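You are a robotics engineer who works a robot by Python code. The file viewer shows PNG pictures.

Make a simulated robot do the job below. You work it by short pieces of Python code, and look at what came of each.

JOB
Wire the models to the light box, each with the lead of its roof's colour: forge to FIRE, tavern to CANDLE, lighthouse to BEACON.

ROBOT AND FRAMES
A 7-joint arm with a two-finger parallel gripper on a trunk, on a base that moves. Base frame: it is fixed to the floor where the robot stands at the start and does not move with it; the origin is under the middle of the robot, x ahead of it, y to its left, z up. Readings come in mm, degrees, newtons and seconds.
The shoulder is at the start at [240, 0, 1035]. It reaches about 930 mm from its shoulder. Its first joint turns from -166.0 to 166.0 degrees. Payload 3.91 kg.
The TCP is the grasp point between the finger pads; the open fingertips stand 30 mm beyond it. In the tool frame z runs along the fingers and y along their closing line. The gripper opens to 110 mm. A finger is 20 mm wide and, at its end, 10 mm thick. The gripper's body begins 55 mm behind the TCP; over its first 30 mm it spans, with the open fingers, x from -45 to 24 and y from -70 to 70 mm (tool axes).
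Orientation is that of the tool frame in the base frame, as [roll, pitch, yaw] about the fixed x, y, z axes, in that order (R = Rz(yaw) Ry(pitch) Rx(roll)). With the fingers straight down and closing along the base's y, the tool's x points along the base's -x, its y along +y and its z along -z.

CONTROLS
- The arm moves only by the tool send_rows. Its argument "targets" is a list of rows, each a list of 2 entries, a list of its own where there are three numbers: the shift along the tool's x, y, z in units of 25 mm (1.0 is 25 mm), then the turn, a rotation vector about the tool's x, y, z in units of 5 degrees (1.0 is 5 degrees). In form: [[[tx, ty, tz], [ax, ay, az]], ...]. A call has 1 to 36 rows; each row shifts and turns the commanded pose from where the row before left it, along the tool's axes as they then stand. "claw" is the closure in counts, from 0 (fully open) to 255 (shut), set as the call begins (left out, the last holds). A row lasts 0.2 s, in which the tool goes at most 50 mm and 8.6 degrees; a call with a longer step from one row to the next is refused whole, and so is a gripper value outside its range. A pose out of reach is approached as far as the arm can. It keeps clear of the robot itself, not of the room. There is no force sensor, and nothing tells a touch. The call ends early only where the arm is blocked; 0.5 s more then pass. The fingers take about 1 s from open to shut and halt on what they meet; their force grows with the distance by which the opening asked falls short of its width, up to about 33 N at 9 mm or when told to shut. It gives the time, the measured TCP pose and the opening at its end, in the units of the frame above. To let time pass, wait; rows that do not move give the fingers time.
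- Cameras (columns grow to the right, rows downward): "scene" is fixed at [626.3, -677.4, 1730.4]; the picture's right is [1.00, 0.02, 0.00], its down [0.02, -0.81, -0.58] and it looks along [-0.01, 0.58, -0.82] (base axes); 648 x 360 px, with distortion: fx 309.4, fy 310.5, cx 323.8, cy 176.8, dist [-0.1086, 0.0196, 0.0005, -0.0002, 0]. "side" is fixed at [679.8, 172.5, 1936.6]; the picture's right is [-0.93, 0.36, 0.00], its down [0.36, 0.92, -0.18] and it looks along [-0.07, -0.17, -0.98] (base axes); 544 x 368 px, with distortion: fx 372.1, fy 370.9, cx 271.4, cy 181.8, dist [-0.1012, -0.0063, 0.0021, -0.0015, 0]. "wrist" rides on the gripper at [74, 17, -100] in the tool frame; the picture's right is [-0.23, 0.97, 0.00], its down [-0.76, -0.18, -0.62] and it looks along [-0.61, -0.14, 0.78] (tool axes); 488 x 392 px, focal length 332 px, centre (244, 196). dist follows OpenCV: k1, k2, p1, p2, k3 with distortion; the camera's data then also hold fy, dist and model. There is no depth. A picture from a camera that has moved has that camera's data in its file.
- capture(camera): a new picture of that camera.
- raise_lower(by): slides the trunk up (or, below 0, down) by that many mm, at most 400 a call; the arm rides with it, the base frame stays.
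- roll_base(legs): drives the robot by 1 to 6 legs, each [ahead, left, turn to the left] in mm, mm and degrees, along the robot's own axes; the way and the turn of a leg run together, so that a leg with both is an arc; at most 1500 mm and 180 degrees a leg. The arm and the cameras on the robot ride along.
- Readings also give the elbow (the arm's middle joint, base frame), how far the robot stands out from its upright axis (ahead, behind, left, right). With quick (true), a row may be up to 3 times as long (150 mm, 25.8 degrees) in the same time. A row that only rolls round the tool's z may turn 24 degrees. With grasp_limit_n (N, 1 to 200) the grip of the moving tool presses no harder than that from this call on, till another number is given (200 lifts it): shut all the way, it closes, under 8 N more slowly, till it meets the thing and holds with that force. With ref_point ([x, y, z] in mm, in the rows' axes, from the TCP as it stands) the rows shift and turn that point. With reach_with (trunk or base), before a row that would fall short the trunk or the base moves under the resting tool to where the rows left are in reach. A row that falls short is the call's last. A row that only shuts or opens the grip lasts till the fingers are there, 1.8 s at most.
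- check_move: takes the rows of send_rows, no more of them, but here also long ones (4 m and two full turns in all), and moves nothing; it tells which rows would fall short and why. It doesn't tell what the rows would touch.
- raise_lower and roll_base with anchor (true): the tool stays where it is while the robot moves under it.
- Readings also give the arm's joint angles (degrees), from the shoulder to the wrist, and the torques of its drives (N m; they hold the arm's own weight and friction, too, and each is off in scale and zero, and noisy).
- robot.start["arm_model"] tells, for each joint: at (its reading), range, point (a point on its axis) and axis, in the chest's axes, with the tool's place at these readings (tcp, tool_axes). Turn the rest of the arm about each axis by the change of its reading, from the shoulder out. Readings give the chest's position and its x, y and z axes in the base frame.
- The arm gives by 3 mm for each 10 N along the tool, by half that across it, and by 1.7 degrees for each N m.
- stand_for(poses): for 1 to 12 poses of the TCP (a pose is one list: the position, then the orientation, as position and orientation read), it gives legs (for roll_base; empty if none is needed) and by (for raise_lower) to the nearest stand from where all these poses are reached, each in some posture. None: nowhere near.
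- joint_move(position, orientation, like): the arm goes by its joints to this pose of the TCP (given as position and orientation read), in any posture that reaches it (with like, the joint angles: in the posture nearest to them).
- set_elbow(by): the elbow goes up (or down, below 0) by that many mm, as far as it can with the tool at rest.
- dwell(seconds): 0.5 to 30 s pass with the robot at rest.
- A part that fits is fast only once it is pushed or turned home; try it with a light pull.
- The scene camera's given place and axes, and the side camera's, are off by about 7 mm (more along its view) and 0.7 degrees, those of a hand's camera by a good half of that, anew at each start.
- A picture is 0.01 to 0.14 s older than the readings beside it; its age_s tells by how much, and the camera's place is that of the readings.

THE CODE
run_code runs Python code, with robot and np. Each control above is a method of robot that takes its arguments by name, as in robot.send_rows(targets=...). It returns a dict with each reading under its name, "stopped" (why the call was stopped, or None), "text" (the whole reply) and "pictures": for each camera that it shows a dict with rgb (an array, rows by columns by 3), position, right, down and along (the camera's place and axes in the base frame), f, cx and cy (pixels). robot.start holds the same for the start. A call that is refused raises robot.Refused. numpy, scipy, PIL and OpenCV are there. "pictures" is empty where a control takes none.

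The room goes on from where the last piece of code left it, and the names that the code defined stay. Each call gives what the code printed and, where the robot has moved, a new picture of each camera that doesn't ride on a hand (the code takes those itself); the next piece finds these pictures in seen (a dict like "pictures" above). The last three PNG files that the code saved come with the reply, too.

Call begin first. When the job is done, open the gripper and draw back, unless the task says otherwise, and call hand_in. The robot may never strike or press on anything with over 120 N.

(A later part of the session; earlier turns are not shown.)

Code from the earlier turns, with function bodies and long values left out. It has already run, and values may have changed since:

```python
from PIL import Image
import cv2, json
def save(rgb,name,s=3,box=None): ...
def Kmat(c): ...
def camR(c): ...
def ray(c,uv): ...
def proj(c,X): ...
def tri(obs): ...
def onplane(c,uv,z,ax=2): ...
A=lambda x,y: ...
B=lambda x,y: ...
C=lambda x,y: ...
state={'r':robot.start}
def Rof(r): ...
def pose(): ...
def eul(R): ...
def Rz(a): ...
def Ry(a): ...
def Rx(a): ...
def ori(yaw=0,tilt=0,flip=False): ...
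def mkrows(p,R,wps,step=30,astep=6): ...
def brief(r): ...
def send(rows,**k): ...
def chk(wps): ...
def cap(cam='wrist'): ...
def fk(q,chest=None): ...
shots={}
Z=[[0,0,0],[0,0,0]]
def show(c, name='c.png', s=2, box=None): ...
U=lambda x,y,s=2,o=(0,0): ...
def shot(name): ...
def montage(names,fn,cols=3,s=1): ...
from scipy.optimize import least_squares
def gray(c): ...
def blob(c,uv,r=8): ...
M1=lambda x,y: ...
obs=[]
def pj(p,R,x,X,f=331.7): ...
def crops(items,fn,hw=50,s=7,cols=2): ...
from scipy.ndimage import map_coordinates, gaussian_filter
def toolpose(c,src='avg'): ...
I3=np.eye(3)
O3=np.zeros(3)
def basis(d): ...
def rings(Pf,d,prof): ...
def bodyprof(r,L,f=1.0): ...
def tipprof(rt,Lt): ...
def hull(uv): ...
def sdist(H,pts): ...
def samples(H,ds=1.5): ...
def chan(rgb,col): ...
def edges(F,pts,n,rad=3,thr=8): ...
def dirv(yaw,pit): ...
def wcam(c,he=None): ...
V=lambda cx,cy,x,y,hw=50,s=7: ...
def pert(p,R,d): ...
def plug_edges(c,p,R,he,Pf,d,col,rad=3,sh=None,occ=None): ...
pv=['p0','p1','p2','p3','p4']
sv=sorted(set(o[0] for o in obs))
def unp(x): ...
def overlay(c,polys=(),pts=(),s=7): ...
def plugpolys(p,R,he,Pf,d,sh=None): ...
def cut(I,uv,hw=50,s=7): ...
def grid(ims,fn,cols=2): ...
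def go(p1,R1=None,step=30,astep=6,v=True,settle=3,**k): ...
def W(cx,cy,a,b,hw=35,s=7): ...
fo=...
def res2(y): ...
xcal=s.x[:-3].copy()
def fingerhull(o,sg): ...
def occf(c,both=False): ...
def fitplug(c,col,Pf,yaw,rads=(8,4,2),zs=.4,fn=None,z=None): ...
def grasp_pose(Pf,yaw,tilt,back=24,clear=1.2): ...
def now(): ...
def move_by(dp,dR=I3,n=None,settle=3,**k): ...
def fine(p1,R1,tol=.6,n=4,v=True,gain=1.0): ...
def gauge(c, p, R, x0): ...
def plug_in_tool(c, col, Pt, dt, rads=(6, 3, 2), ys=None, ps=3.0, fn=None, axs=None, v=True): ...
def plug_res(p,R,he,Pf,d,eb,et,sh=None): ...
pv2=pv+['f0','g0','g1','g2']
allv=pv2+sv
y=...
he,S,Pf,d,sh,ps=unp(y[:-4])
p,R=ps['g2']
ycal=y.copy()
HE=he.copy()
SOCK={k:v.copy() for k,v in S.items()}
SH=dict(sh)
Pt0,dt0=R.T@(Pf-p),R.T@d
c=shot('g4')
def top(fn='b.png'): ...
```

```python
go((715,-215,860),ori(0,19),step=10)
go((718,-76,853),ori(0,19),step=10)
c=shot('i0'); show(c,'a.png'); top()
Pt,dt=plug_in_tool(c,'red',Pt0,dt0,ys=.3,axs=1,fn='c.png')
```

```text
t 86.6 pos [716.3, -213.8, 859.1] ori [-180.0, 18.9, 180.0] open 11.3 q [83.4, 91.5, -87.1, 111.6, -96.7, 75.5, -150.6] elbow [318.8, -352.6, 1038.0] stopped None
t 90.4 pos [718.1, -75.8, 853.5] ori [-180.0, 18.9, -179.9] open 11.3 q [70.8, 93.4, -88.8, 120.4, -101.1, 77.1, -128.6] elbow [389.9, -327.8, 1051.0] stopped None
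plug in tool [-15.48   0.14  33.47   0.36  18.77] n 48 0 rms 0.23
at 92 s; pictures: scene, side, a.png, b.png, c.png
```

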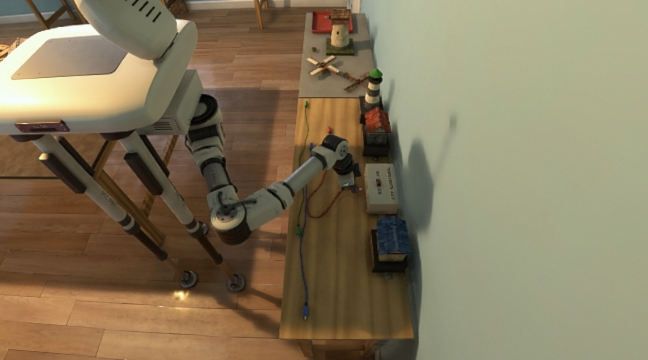

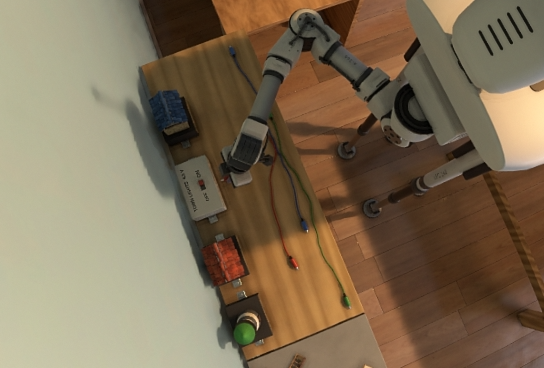

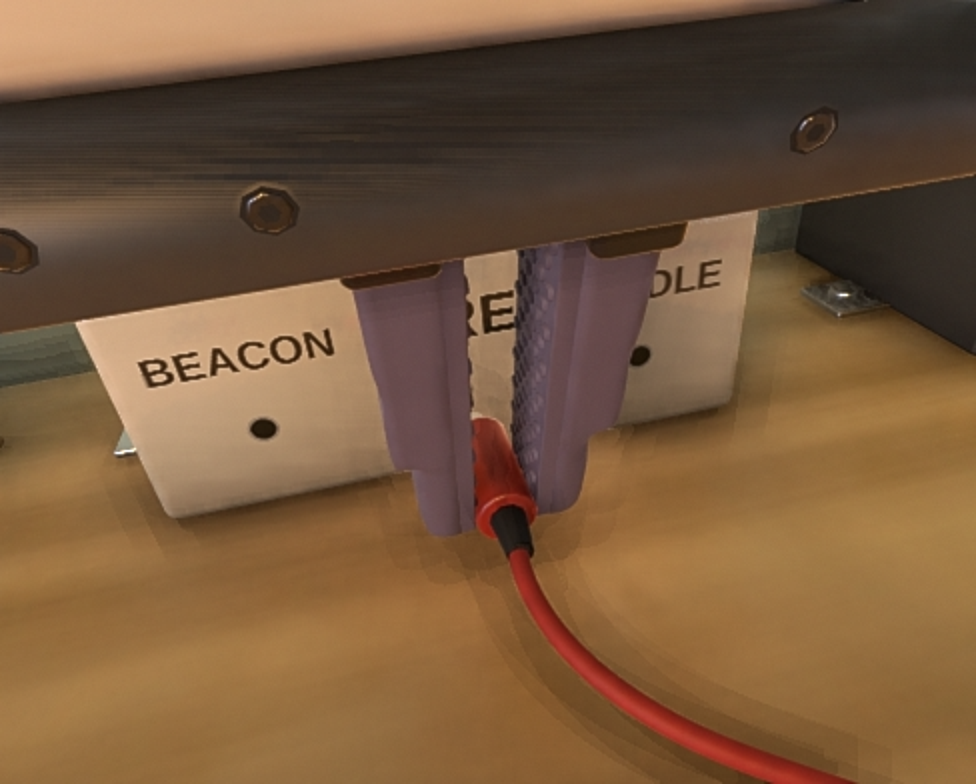

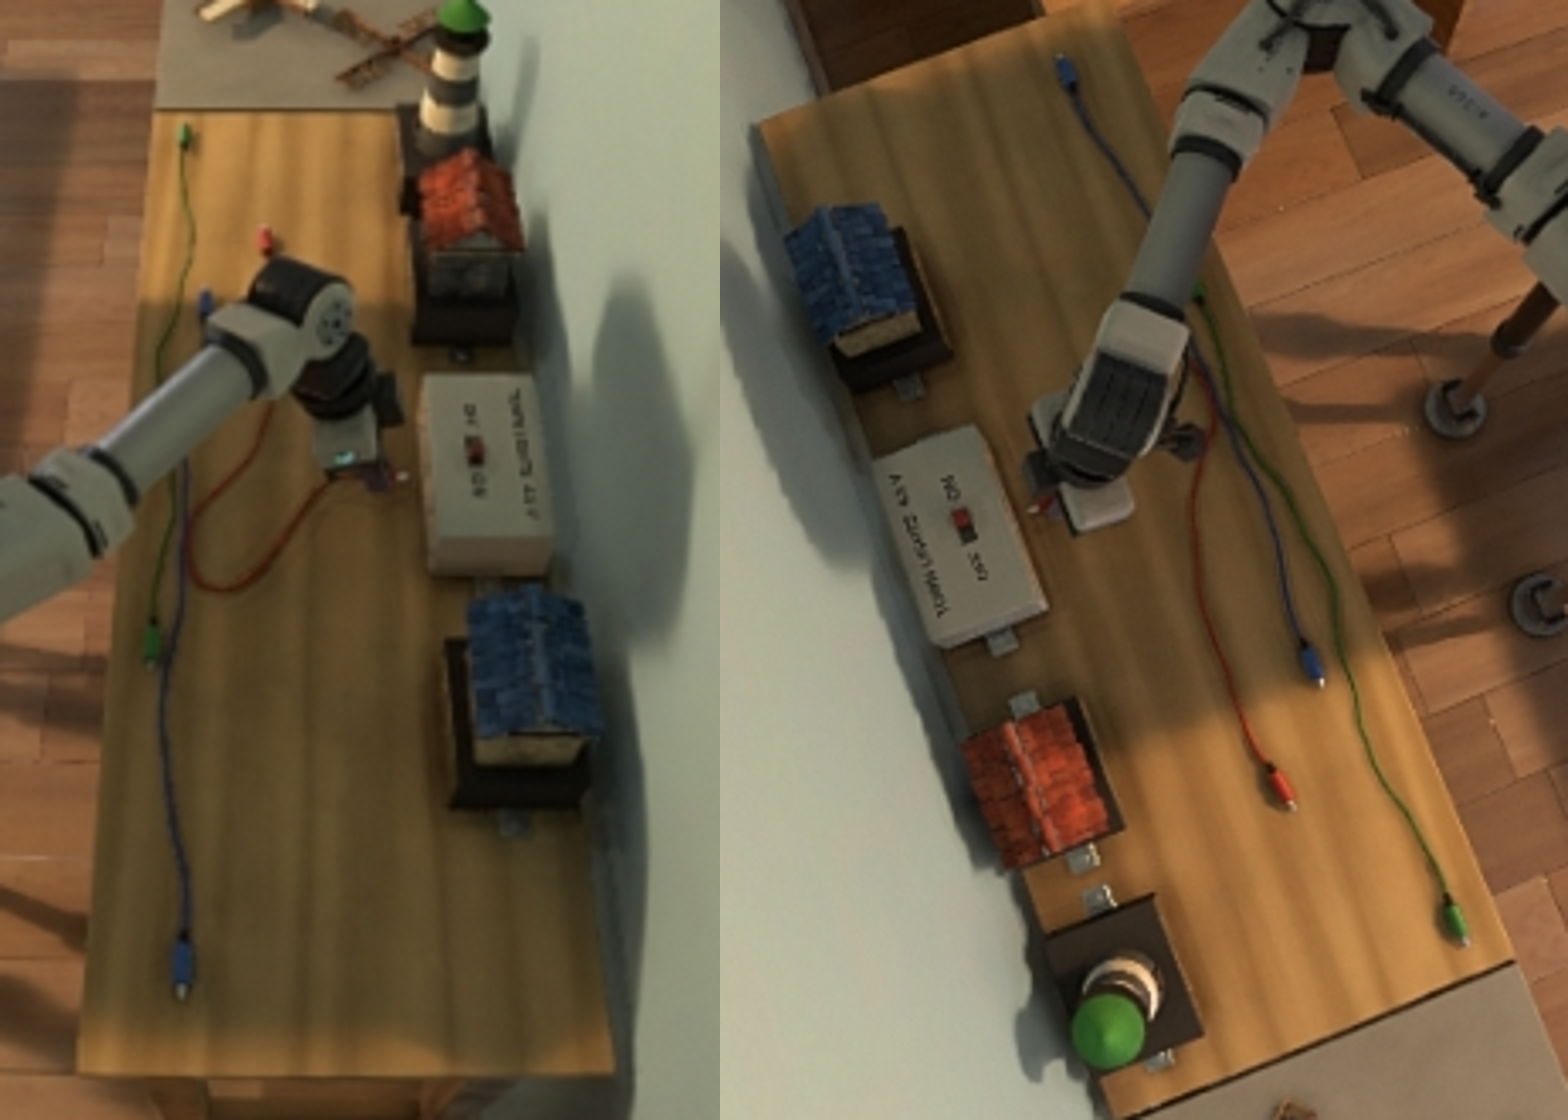

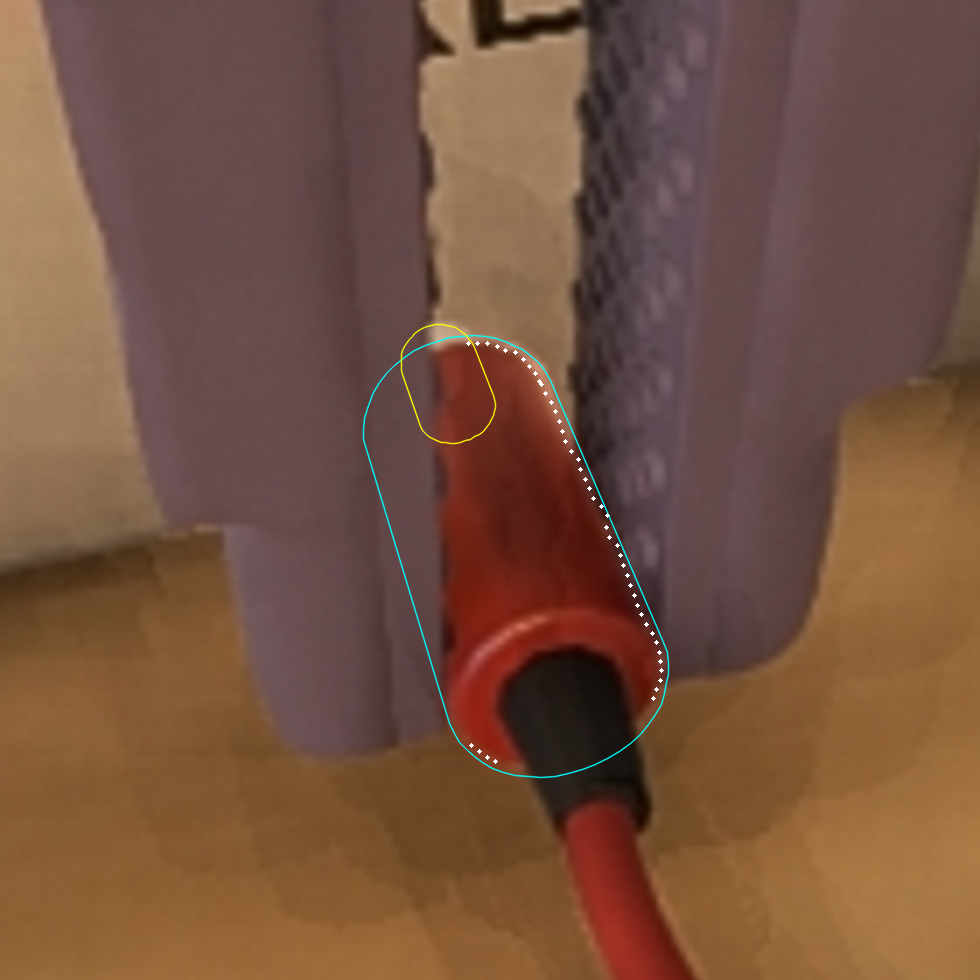

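```python
def gripmask(c,plug=None):
    m=np.ones((392,488),np.uint8)
    # body: line in raw picture
    a=np.array(U(0,345));b=np.array(U(976,190))
    cv2.fillPoly(m,[np.array([a,b,(0,391),(487,391)]).astype(np.int32)],0)
    o=c['open']
    for sg in(1,-1):
        for prof in ([(0,30),(11,30),(0,5),(11,5)],[(0,11),(15,11),(0,-55),(18,-55)],[(4,-48),(21,-48),(4,-55),(21,-55)]):
            pts=[(sx*10.5,sg*(o/2+yy),zz) for sx in(1,-1) for yy,zz in prof]
            cv2.fillConvexPoly(m,np.round(hull(pj(O3,I3,HE,np.array(pts,float)))).astype(np.int32),0)
    if plug is not None:
        H=hull(pj(O3,I3,HE,rings(plug[0],plug[1],[(10,3),(0,7),(-30,7),(-45,3)]))); cv2.fillConvexPoly(m,np.round(H).astype(np.int32),0)
    f=c['rgb'].astype(float); r,g,b=f[...,0],f[...,1],f[...,2]
    col=((r-1.9*g>15)|(b-r>22)|(g-r>18))
    m[cv2.dilate(col.astype(np.uint8),np.ones((5,5),np.uint8))>0]=0
    return cv2.erode(m,np.ones((5,5),np.uint8))
def hp(c,m,s1):
    g=gray(c); m=m.astype(float)
    lo=gaussian_filter(g*m,7)/(gaussian_filter(m,7)+1e-6); hi=gaussian_filter(g*m,s1)/(gaussian_filter(m,s1)+1e-6)
    return (hi-lo)/(lo+25)
def samp(F,uv): return map_coordinates(F,[uv[:,1],uv[:,0]],order=1,mode='constant')
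def mkface(name,refname,refpose,o,yaw,yr,zr):
    e=dirv(yaw+90,0); ys,zs=np.meshgrid(np.arange(*yr,.6),np.arange(*zr,.6))
    X=o+np.outer(ys.ravel(),e)+np.outer(zs.ravel(),[0,0,1])
    c=shots[refname]; m=gripmask(c); uv=pj(*refpose,HE,X); k=samp(m.astype(float),uv)>.99
    FACES[name]=dict(X=X[k],ref={s:samp(hp(c,m,s),uv[k]) for s in (2.,.8)},yaw=yaw)
FACES={}
he,S,Pf,d,sh,ps=unp(ycal[:-4])
mkface('box','v4',ps['v4'],SOCK['F'],0,(-78,78),(-18,30))
def locate(c,face,plug=None,v=True):
    F=FACES[face]; p,R=toolpose(c); m=gripmask(c,plug); x=np.zeros(6)
    for s1 in (2.,.8):
        G=hp(c,m,s1*1.15); uv=pj(*pert(p,R,x),HE,F['X']); k=samp(cv2.erode(m,np.ones((5,5),np.uint8)).astype(float),uv)>.99
        X=F['X'][k]; a=F['ref'][s1][k]; an=(a-a.mean())/a.std()
        def rs(x):
            b=samp(G,pj(*pert(p,R,x),HE,X)); b=(b-b.mean())/b.std()
            return np.r_[(b-an)*.5,x/[.6,.6,.6,.1,.1,.1]]
        s=least_squares(rs,x+1e-3,diff_step=None,x_scale=[1,1,1,.3,.3,.3],jac=lambda x:np.stack([(rs(x+h)-rs(x-h))/.04 for h in np.eye(6)*.02],1),max_nfev=15); x=s.x
    ncc=1-np.mean((s.fun[:-6]*2)**2)/2
    if v: print('locate',x,'n',k.sum(),'ncc',round(ncc,3))
    return pert(p,R,x)
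for n in ['c7','c1','v3']:
    locate(shots[n],'box'); print('   BA',ycal[24+6*allv.index(n):30+6*allv.index(n)])
def report(face,sock,col,name='t',fn=None):
    global Pt,dt
    c=shot(name)
    Pt,dt=plug_in_tool(c,col,Pt,dt,rads=(4,2),ys=.3,axs=None,v=False) if False else plug_in_tool(c,col,Pt0,dt0,rads=(6,3,2),ys=.3,axs=1,v=False,fn=fn)
    p,R=locate(c,face,(Pt,dt),v=False)
    Q=Rz(-FACES[face]['yaw']); D=Q@R@dt; front=Q@(p+R@Pt-sock); tip=front+D*SH['Lt']
    print('tip-sock',tip,'yaw %.1f pit %.1f'%(np.degrees(np.arctan2(D[1],D[0])),np.degrees(np.arcsin(D[2]))),'| Pt',Pt,'%.1f'%np.degrees(np.arctan2(dt[2],-dt[0])),'| vis-read',p-toolpose(c)[0],'| open',c['open'],'tq',state['r']['joint torques'])
    return tip,D
tip,D=report('box',SOCK['F'],'red')
c=shots['t']; save(np.ascontiguousarray((c['rgb']*(.4+.6*gripmask(c,(Pt,dt))[...,None])).astype(np.uint8)[::-1,::-1]),'a.png',2)
```

```text
locate [ 0.49 -0.63 -0.29 -0.02 -0.03  0.01] n 17821 ncc 0.99
   BA [ 0.34 -0.55 -0.11 -0.02 -0.01 -0.02]
locate [ 0.09 -0.23 -0.19 -0.03 -0.07 -0.02] n 19283 ncc 0.965
   BA [-0.02 -0.33  0.06 -0.01 -0.   -0.03]
locate [ 0.08 -0.18 -0.42  0.   -0.01 -0.01] n 19268 ncc 0.961
   BA [-0.1  -0.11 -0.13 -0.01  0.03 -0.02]
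tip-sock [-15.34  -0.43   1.5 ] yaw 0.5 pit 0.2 | Pt [-15.49   0.16  33.49] 18.7 | vis-read [ 0.53 -1.09  0.16] | open 11.3 tq [0.35, 18.81, 10.15, -0.32, -0.32, -0.34, -0.02]
at 94 s; pictures: a.png
```

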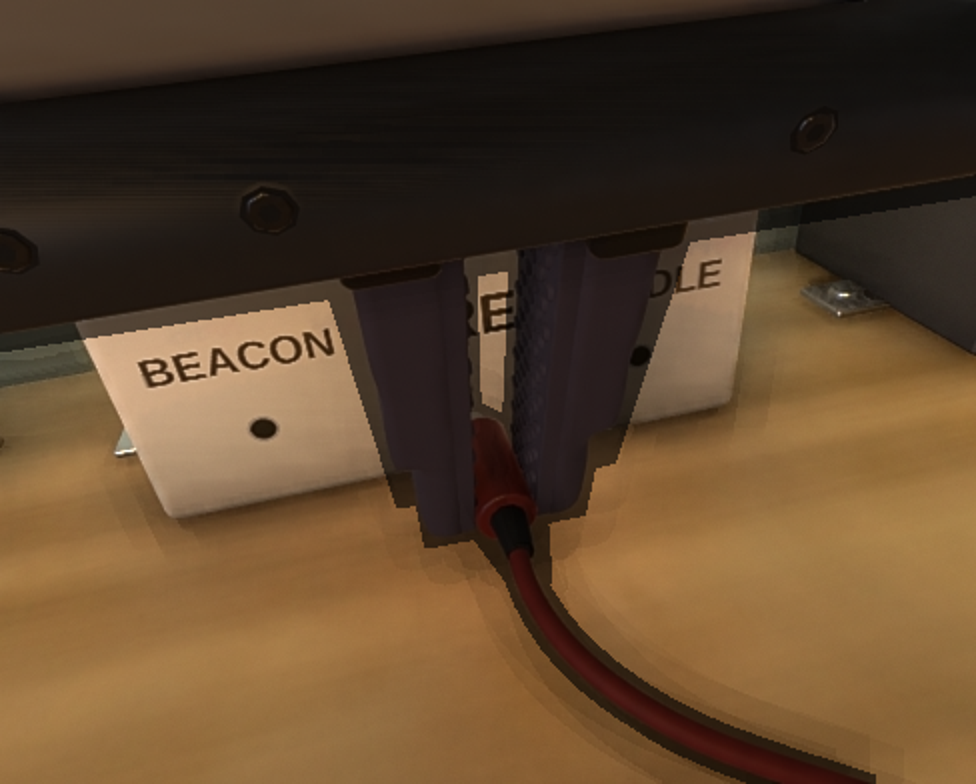

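```python
def align(face,sock,col,x=-3,n=5,tol=.45):
    Q=Rz(FACES[face]['yaw'])
    tip,D=report(face,sock,col)
    for i in range(n):
        e=np.array([x,0,0])-tip
        if abs(e[0])<1.2 and np.abs(e[1:]).max()<tol: break
        if abs(e[0])<1.2: e[0]=0
        move_by(Q@(e*(1 if i==0 else .8)),step=5)
        tip,D=report(face,sock,col)
    return tip,D
tip,D=align('box',SOCK['F'],'red')
crops([('t',(244,215))],'a.png',60,7,1)
```

```text
tip-sock [-15.36  -0.45   1.49] yaw 0.4 pit 0.1 | Pt [-15.47   0.14  33.48] 18.8 | vis-read [ 0.53 -1.09  0.16] | open 11.3 tq [0.35, 18.81, 10.15, -0.32, -0.32, -0.34, -0.02]
tip-sock [-3.78  0.52 -1.22] yaw 0.4 pit -0.4 | Pt [-15.4    0.17  33.6 ] 19.3 | vis-read [-0.13  0.03  0.2 ] | open 11.3 tq [0.3, 19.4, 10.24, -0.02, -0.3, -0.33, 0.01]
tip-sock [-3.12 -0.46  0.23] yaw 0.4 pit -0.3 | Pt [-15.45   0.18  33.65] 19.3 | vis-read [-0.12 -0.75 -0.16] | open 11.3 tq [-0.03, 19.52, 10.06, -0.14, -0.33, -0.3, 0.04]
tip-sock [-3.19 -0.47  0.19] yaw 0.4 pit -0.3 | Pt [-15.42   0.19  33.62] 19.3 | vis-read [-0.07 -0.74 -0.08] | open 11.3 tq [0.09, 19.28, 10.15, -0.09, -0.31, -0.31, 0.0]
tip-sock [-3.25  0.55  0.17] yaw 0.5 pit -0.3 | Pt [-15.41   0.19  33.58] 19.3 | vis-read [0.5  0.11 0.54] | open 11.3 tq [0.23, 19.51, 10.24, -0.12, -0.31, -0.32, 0.01]
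tip-sock [-3.15  0.51  0.16] yaw 0.4 pit -0.2 | Pt [-15.47   0.18  33.64] 19.2 | vis-read [0.52 0.14 0.55] | open 11.3 tq [0.15, 19.29, 10.16, -0.03, -0.33, -0.31, 0.02]
at 99 s; pictures: scene, side, a.png
```

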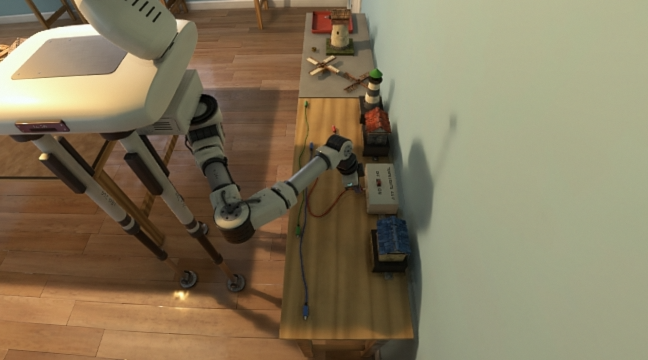

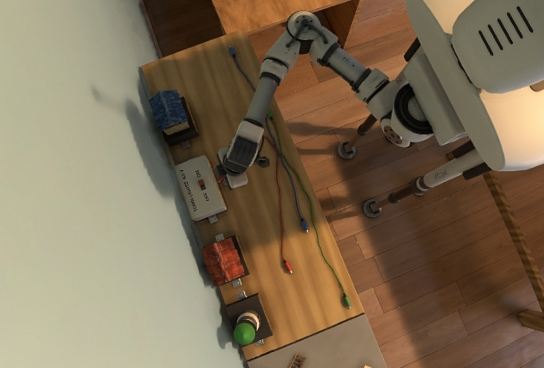

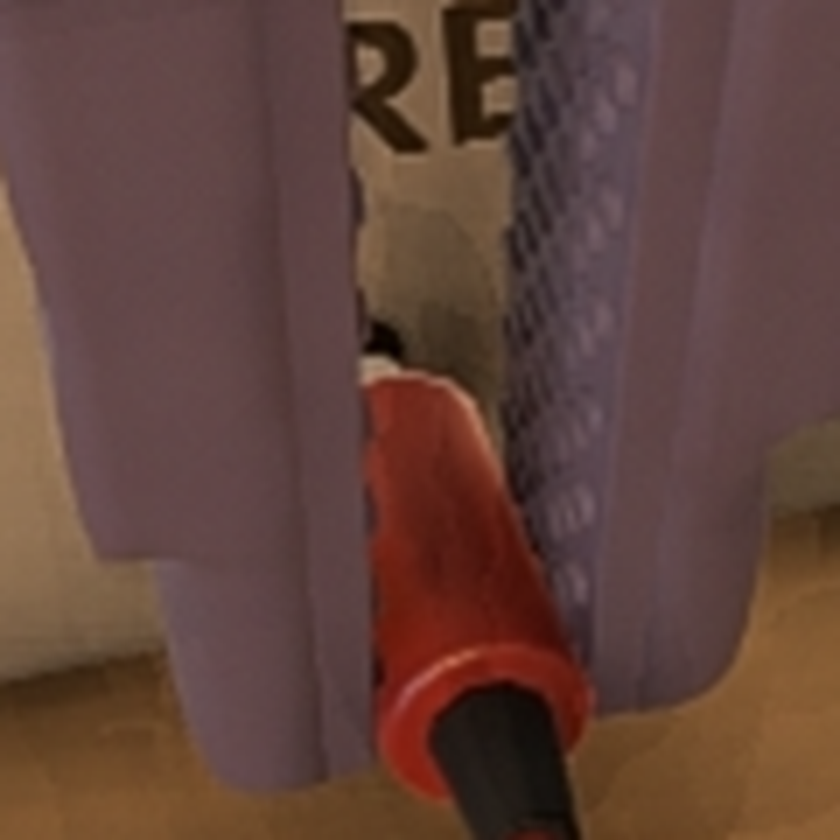

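```python
def jac(q):
    p,R,pts=fk(q); J=[]
    for i in range(7):
        q2=list(q);q2[i]+=.01; p2,R2,_=fk(q2); J.append((p2+R2@np.array([-15,0,33])-p-R@np.array([-15,0,33]))/np.radians(.01)/1000)
    return np.array(J)
def tq(): return np.array(state['r']['joint torques'])
def force(t0):
    J=jac(state['r']['joint angles']); w=1/np.array([.15,.2,.15,.15,.03,.03,.03])
    return np.linalg.lstsq(J*w[:,None],(tq()-t0)*w,rcond=None)[0]
t0=tq(); cum=0
move_by((0,-.3,0))
for i in range(4):
    move_by((2,0,0)); cum+=2; print('cmd',cum,'F',force(t0)); tip,D=report('box',SOCK['F'],'red')
crops([('t',(244,215))],'a.png',60,7,1)
```

```text
cmd 2 F [-0.11  0.14  0.28]
tip-sock [-1.12  0.57  0.15] yaw 0.5 pit -0.1 | Pt [-15.47   0.22  33.58] 19.1 | vis-read [ 0.46  0.09 -0.44] | open 11.3 tq [0.11, 19.39, 10.25, 0.07, -0.31, -0.34, 0.03]
cmd 4 F [ 0.63  0.22 -0.06]
tip-sock [ 0.68  0.37 -0.21] yaw 0.7 pit -0.7 | Pt [-15.41   0.28  33.62] 19.7 | vis-read [ 0.36 -0.74  1.01] | open 11.3 tq [0.3, 18.9, 10.35, 0.03, -0.4, -0.45, 0.01]
cmd 6 F [2.92 0.26 0.4 ]
tip-sock [ 2.09  0.35 -0.18] yaw 0.7 pit -0.7 | Pt [-15.47   0.27  33.67] 19.5 | vis-read [0.31 0.47 0.31] | open 11.3 tq [-0.37, 20.02, 10.85, -1.0, -0.78, -0.79, -0.01]
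cmd 8 F [4.5  0.75 0.65]
tip-sock [ 3.43  0.37 -0.14] yaw 0.8 pit -0.8 | Pt [-15.47   0.3   33.63] 19.5 | vis-read [-0.29 -0.05 -0.44] | open 11.3 tq [-0.61, 20.12, 11.27, -1.09, -0.99, -1.13, 0.0]
at 104 s; pictures: scene, side, a.png
```

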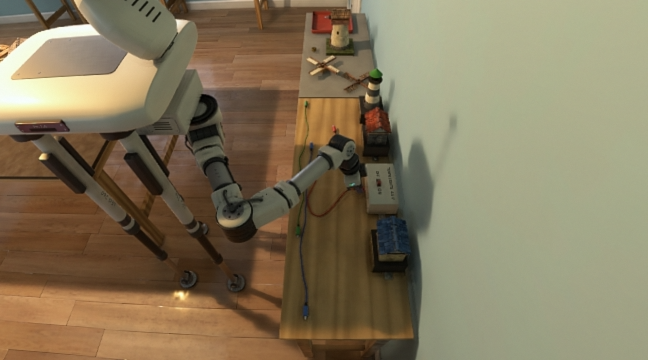

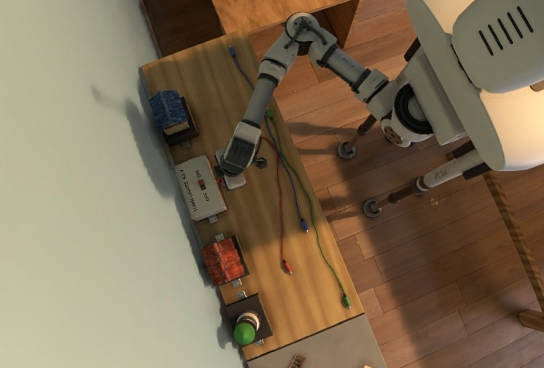

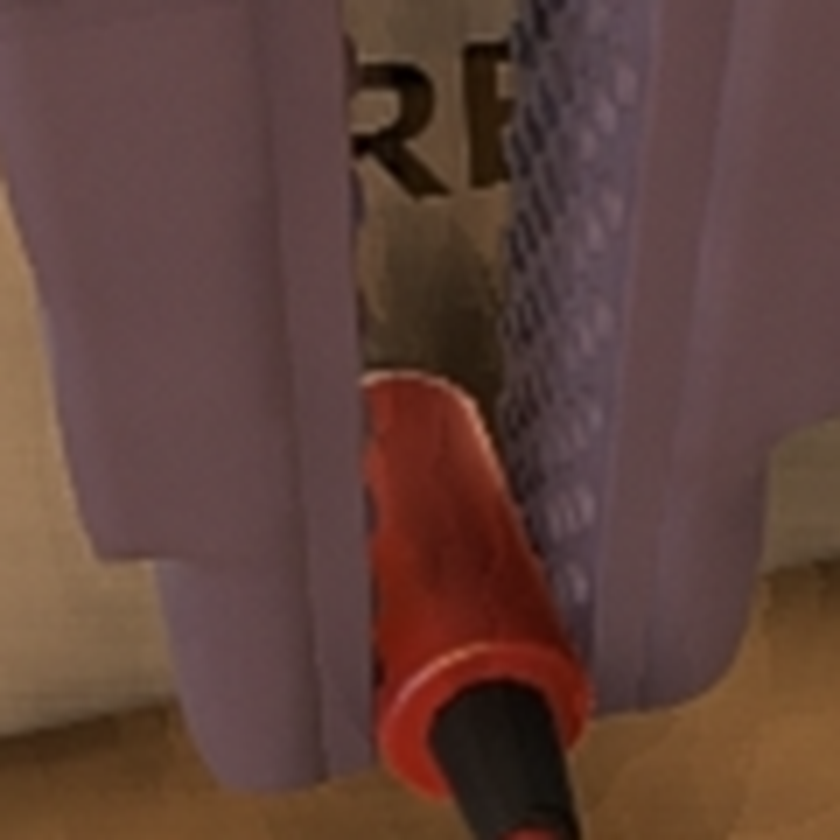

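```python
for i in range(6):
    move_by((1.5,0,0)); cum+=1.5; F=force(t0); print('cmd',cum,'F',F); tip,D=report('box',SOCK['F'],'red')
    if F[0]>14: break
crops([('t',(244,215))],'a.png',60,7,1)
```

```text
cmd 9.5 F [ 6.36 -0.92  0.22]
tip-sock [ 3.97  0.34 -0.18] yaw 0.9 pit -1.0 | Pt [-15.47   0.29  33.65] 19.6 | vis-read [-0.36 -0.47 -0.04] | open 11.3 tq [0.31, 20.16, 11.35, -2.16, -1.5, -1.08, 0.06]
cmd 11.0 F [8.64 1.39 0.49]
tip-sock [ 4.91  0.36 -0.1 ] yaw 0.8 pit -0.9 | Pt [-15.49   0.28  33.59] 19.4 | vis-read [ 0.24 -0.14  0.47] | open 11.3 tq [-1.4, 20.56, 11.98, -1.99, -1.56, -1.83, 0.02]
cmd 12.5 F [8.02 1.45 0.61]
tip-sock [ 6.81  0.35 -0.01] yaw 0.8 pit -0.6 | Pt [-15.57   0.26  33.57] 19.0 | vis-read [ 0.3   0.01 -0.39] | open 11.3 tq [-1.22, 19.97, 12.08, -1.63, -1.47, -1.76, 0.0]
cmd 14.0 F [8.04 1.23 0.81]
tip-sock [ 8.63  0.31 -0.22] yaw 0.6 pit -1.0 | Pt [-15.47   0.24  33.65] 19.5 | vis-read [ 0.3   0.18 -0.5 ] | open 11.3 tq [-1.13, 20.25, 12.09, -1.73, -1.51, -1.74, 0.02]
cmd 15.5 F [7.86 1.26 0.71]
tip-sock [ 9.41  0.32 -0.2 ] yaw 0.7 pit -1.0 | Pt [-15.43   0.25  33.58] 19.5 | vis-read [ 0.63 -0.37  0.12] | open 11.3 tq [-1.24, 20.38, 11.96, -1.67, -1.47, -1.71, 0.0]
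cmd 17.0 F [12.73  1.78  0.58]
tip-sock [ 9.61  0.33 -0.29] yaw 0.7 pit -1.1 | Pt [-15.48   0.25  33.68] 19.4 | vis-read [-0.28 -0.55  0.07] | open 11.3 tq [-2.02, 20.99, 12.84, -3.07, -2.16, -2.5, -0.03]
at 109 s; pictures: scene, side, a.png
```

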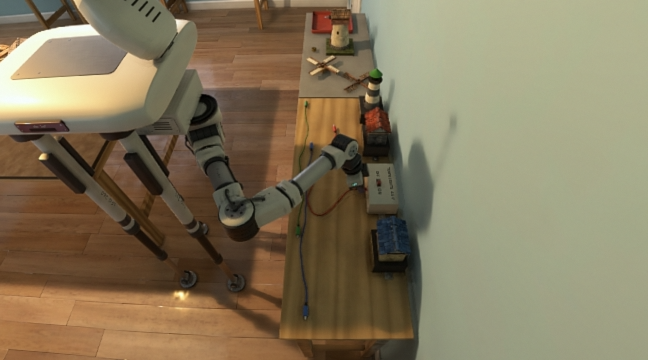

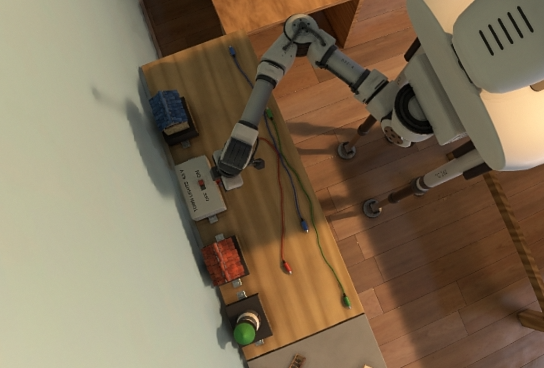

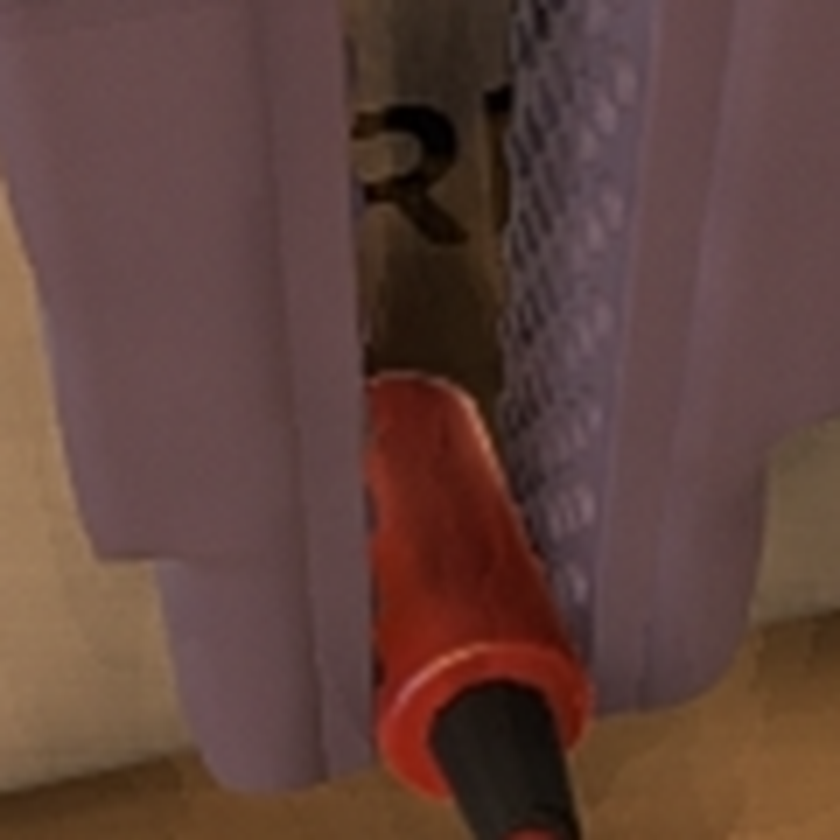

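```python
for dx in [1.5,-3,-2.5,-1]:
    move_by((dx,0,0)); cum+=dx; F=force(t0); print('cmd',cum,'F',F); tip,D=report('box',SOCK['F'],'red')
```

```text
cmd 18.5 F [18.83  2.32  0.51]
tip-sock [ 9.55  0.31 -0.3 ] yaw 0.6 pit -1.3 | Pt [-15.46   0.23  33.6 ] 19.3 | vis-read [ 0.19 -0.68 -0.37] | open 11.3 tq [-2.89, 21.45, 14.03, -4.57, -3.06, -3.49, -0.01]
cmd 15.5 F [10.49  1.66  0.57]
tip-sock [ 9.59  0.28 -0.31] yaw 0.6 pit -0.9 | Pt [-15.47   0.21  33.65] 19.2 | vis-read [ 0.83 -0.61  0.28] | open 11.3 tq [-1.7, 20.33, 12.54, -2.42, -1.82, -2.15, -0.02]
cmd 13.0 F [4.51 0.77 0.76]
tip-sock [ 9.63  0.31 -0.26] yaw 0.7 pit -0.4 | Pt [-15.47   0.24  33.65] 19.2 | vis-read [ 0.75 -0.9   0.03] | open 11.3 tq [-0.69, 19.93, 11.42, -1.13, -0.99, -1.14, 0.01]
cmd 12.0 F [0.53 0.31 0.65]
tip-sock [ 9.66  0.32 -0.23] yaw 0.7 pit -0.2 | Pt [-15.52   0.25  33.65] 19.1 | vis-read [ 0.91 -0.72  0.35] | open 11.3 tq [0.14, 19.66, 10.51, -0.11, -0.4, -0.5, 0.03]
at 113 s; pictures: scene, side
```

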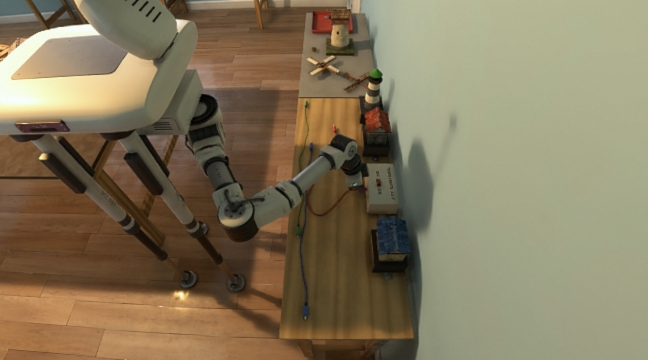

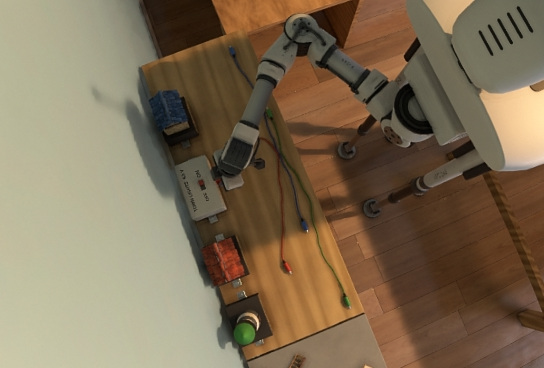

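```python
for dx in [-.8,3,-2.2]:
    move_by((dx,0,0)); cum+=dx; F=force(t0); print('cmd',cum,'F',F); tip,D=report('box',SOCK['F'],'red')
brief(send([Z]*5,claw=180))
move_by((-8,0,25),step=6); move_by((-25,0,15),step=10)
c=shot('done1'); show(c,'a.png'); top()
xp=fitplug(c,'red',SOCK['F']+[.9,0,0],0,z=825.9,fn='c.png')
```

```text
cmd 11.2 F [-3.21 -0.16  0.74]
tip-sock [ 9.67  0.26 -0.25] yaw 0.6 pit 0.1 | Pt [-15.52   0.22  33.68] 19.1 | vis-read [ 0.53 -0.73  0.03] | open 11.3 tq [0.72, 19.51, 9.76, 0.74, 0.13, 0.11, 0.01]
cmd 14.2 F [2.91 0.29 0.65]
tip-sock [ 9.64  0.29 -0.26] yaw 0.7 pit -0.4 | Pt [-15.48   0.23  33.63] 19.2 | vis-read [ 0.48 -1.25 -0.12] | open 11.3 tq [-0.24, 20.32, 10.82, -0.78, -0.79, -0.83, 0.01]
cmd 12.0 F [-2.93 -0.1   0.38]
tip-sock [ 9.61  0.29 -0.22] yaw 0.7 pit -0.1 | Pt [-15.5    0.24  33.62] 19.1 | vis-read [ 0.6  -0.72 -0.38] | open 11.3 tq [0.5, 19.49, 9.64, 0.73, 0.11, 0.09, 0.02]
t 116.8 pos [742.5, -75.5, 852.6] ori [179.9, 19.0, -179.9] open 32.1 q [67.9, 93.4, -89.4, 115.9, -101.1, 76.4, -130.2] elbow [404.3, -319.5, 1050.3] stopped None
plug [768.14 -75.66 826.11   0.32   1.15] n 71 0 rms 0.16
at 120 s; pictures: scene, side, a.png, b.png, c.png
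```

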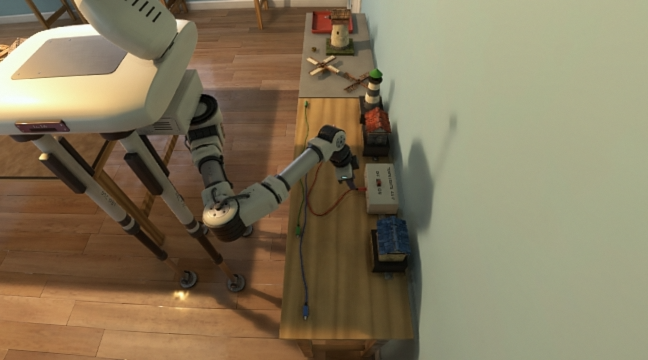

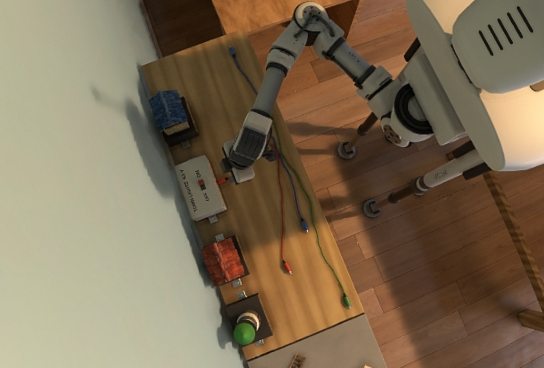

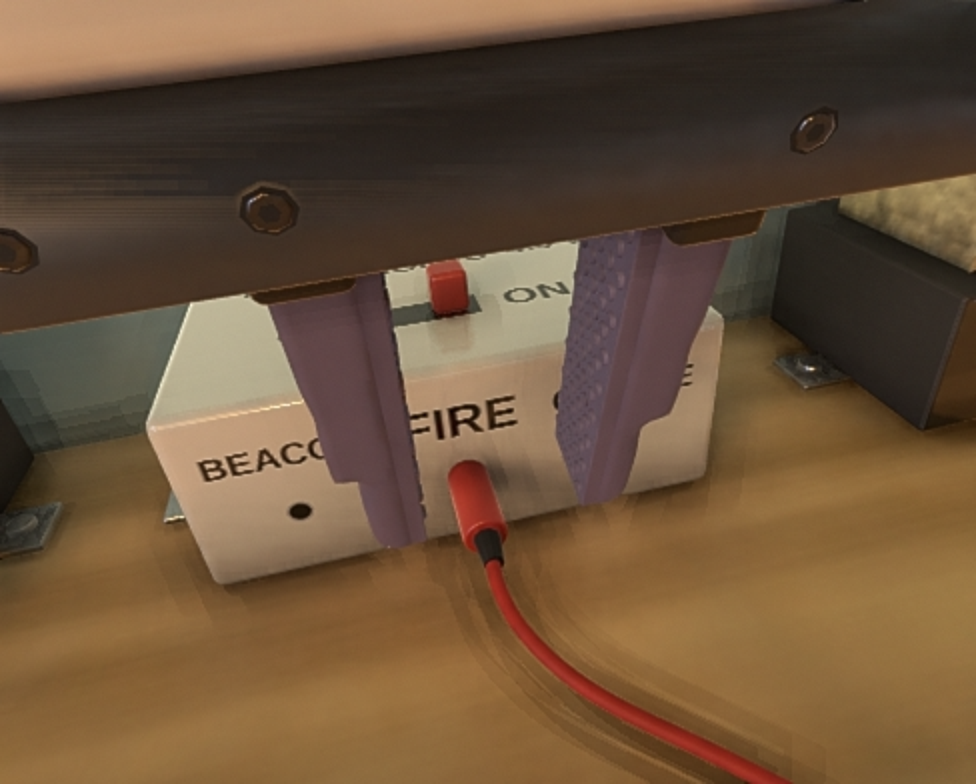

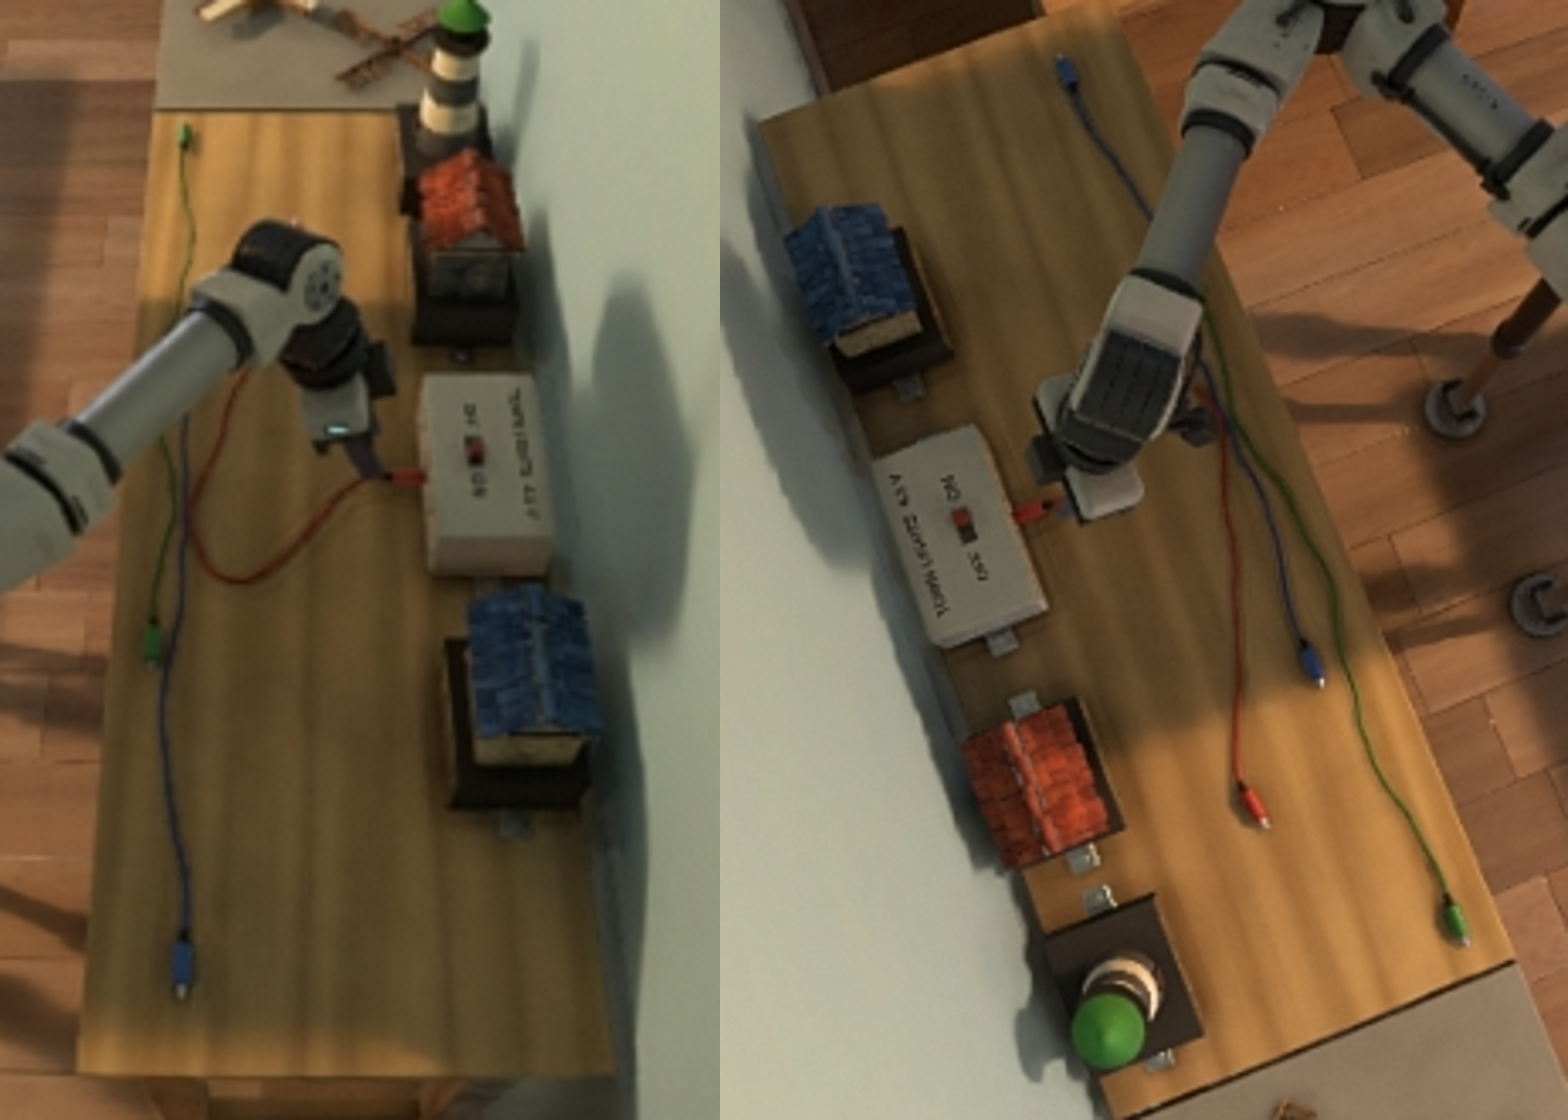

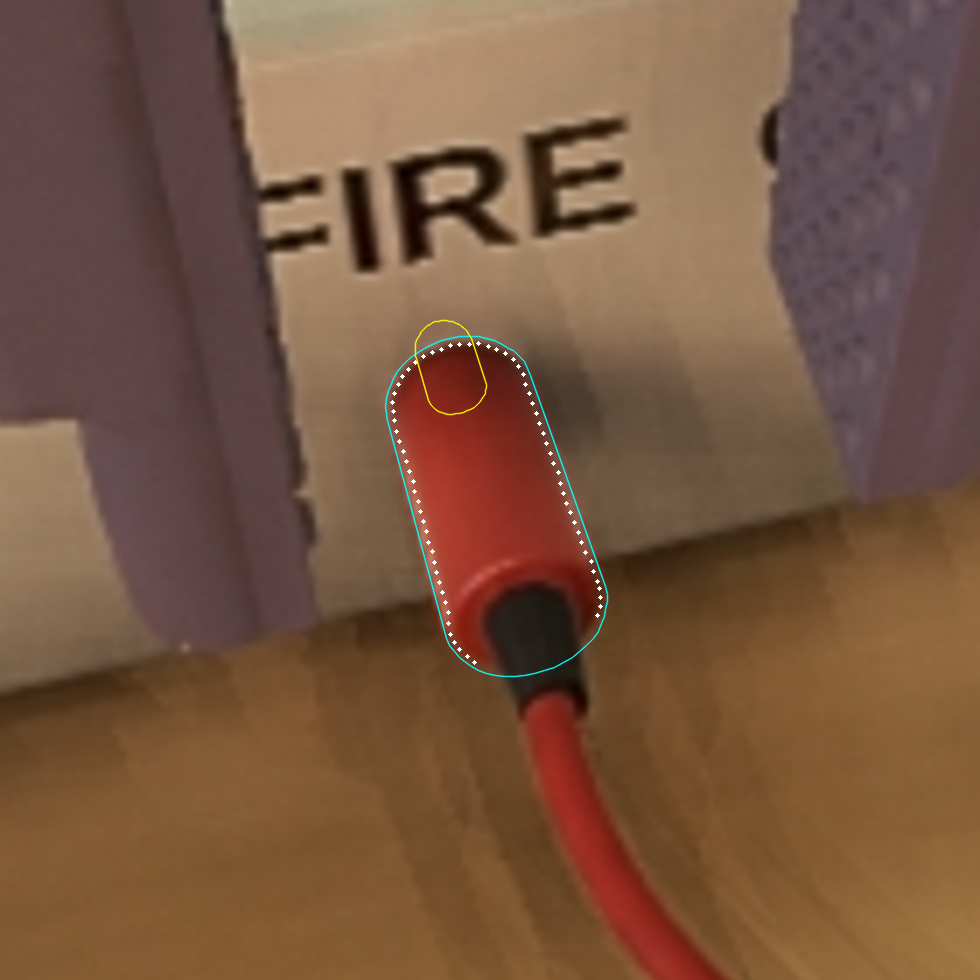

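```python
send([Z],claw=0)
go((690,-40,920),ori(0,22))
for n,p,R in [('fo0',(690,150,890),Rz(15)@ori(0,22)),('fo1',(700,165,875),ori(0,24)),('fo2',(690,215,890),Rz(-20)@ori(0,22)),('fo3',(670,170,920),ori(0,12)),
              ('li0',(685,290,890),Rz(20)@ori(0,22)),('li1',(700,325,875),ori(0,24)),('li2',(690,370,890),Rz(-20)@ori(0,22)),('li3',(670,330,920),ori(0,12))]:
    r=go(p,R); shot(n)
    if r['stopped']: break
montage(['fo0','fo1','fo2','fo3','li0','li1','li2','li3'],'a.png',3)
```

```text
t 122.3 pos [691.3, -41.8, 921.4] ori [-179.9, 21.9, 179.9] open 110.0 q [70.8, 99.2, -80.5, 126.6, -95.6, 80.2, -121.8] elbow [389.7, -325.7, 1090.1] stopped None
t 124.4 pos [692.3, 151.8, 887.7] ori [180.0, 22.0, -165.1] open 110.0 q [43.2, 100.0, -87.3, 123.6, -100.6, 77.9, -111.8] elbow [521.9, -213.9, 1091.9] stopped None
t 125.7 pos [697.7, 164.0, 875.2] ori [-179.9, 24.2, -179.9] open 110.0 q [37.7, 101.0, -90.5, 122.1, -105.3, 81.9, -93.1] elbow [540.6, -188.2, 1095.4] stopped None
t 127.2 pos [688.3, 215.5, 893.2] ori [179.9, 22.1, 160.1] open 110.0 q [25.1, 103.0, -90.2, 114.2, -99.0, 91.7, -71.0] elbow [572.5, -115.3, 1110.3] stopped None
t 128.7 pos [670.8, 169.9, 918.8] ori [179.8, 11.7, -180.0] open 110.0 q [36.6, 101.0, -82.4, 117.5, -88.3, 89.7, -98.4] elbow [546.7, -183.2, 1100.9] stopped None
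t 130.4 pos [685.7, 290.3, 887.6] ori [-179.9, 21.9, -160.1] open 110.0 q [21.5, 99.7, -88.9, 112.2, -101.6, 80.5, -107.0] elbow [579.9, -97.2, 1090.1] stopped None
t 131.9 pos [700.8, 325.4, 875.5] ori [-179.9, 24.2, -179.9] open 110.0 q [11.4, 100.3, -93.0, 104.2, -105.0, 86.0, -86.1] elbow [597.2, -34.2, 1091.4] stopped None
t 133.4 pos [688.9, 370.8, 889.9] ori [-179.9, 21.8, 160.0] open 110.0 q [-0.1, 100.8, -92.8, 92.2, -99.4, 95.0, -68.7] elbow [593.4, 38.9, 1092.1] stopped None
t 134.9 pos [670.9, 330.0, 920.1] ori [-179.9, 12.3, -179.9] open 110.0 q [10.5, 100.7, -85.3, 100.1, -91.0, 92.7, -90.4] elbow [593.6, -30.3, 1098.3] stopped None
at 135 s; pictures: scene, side, a.png
```

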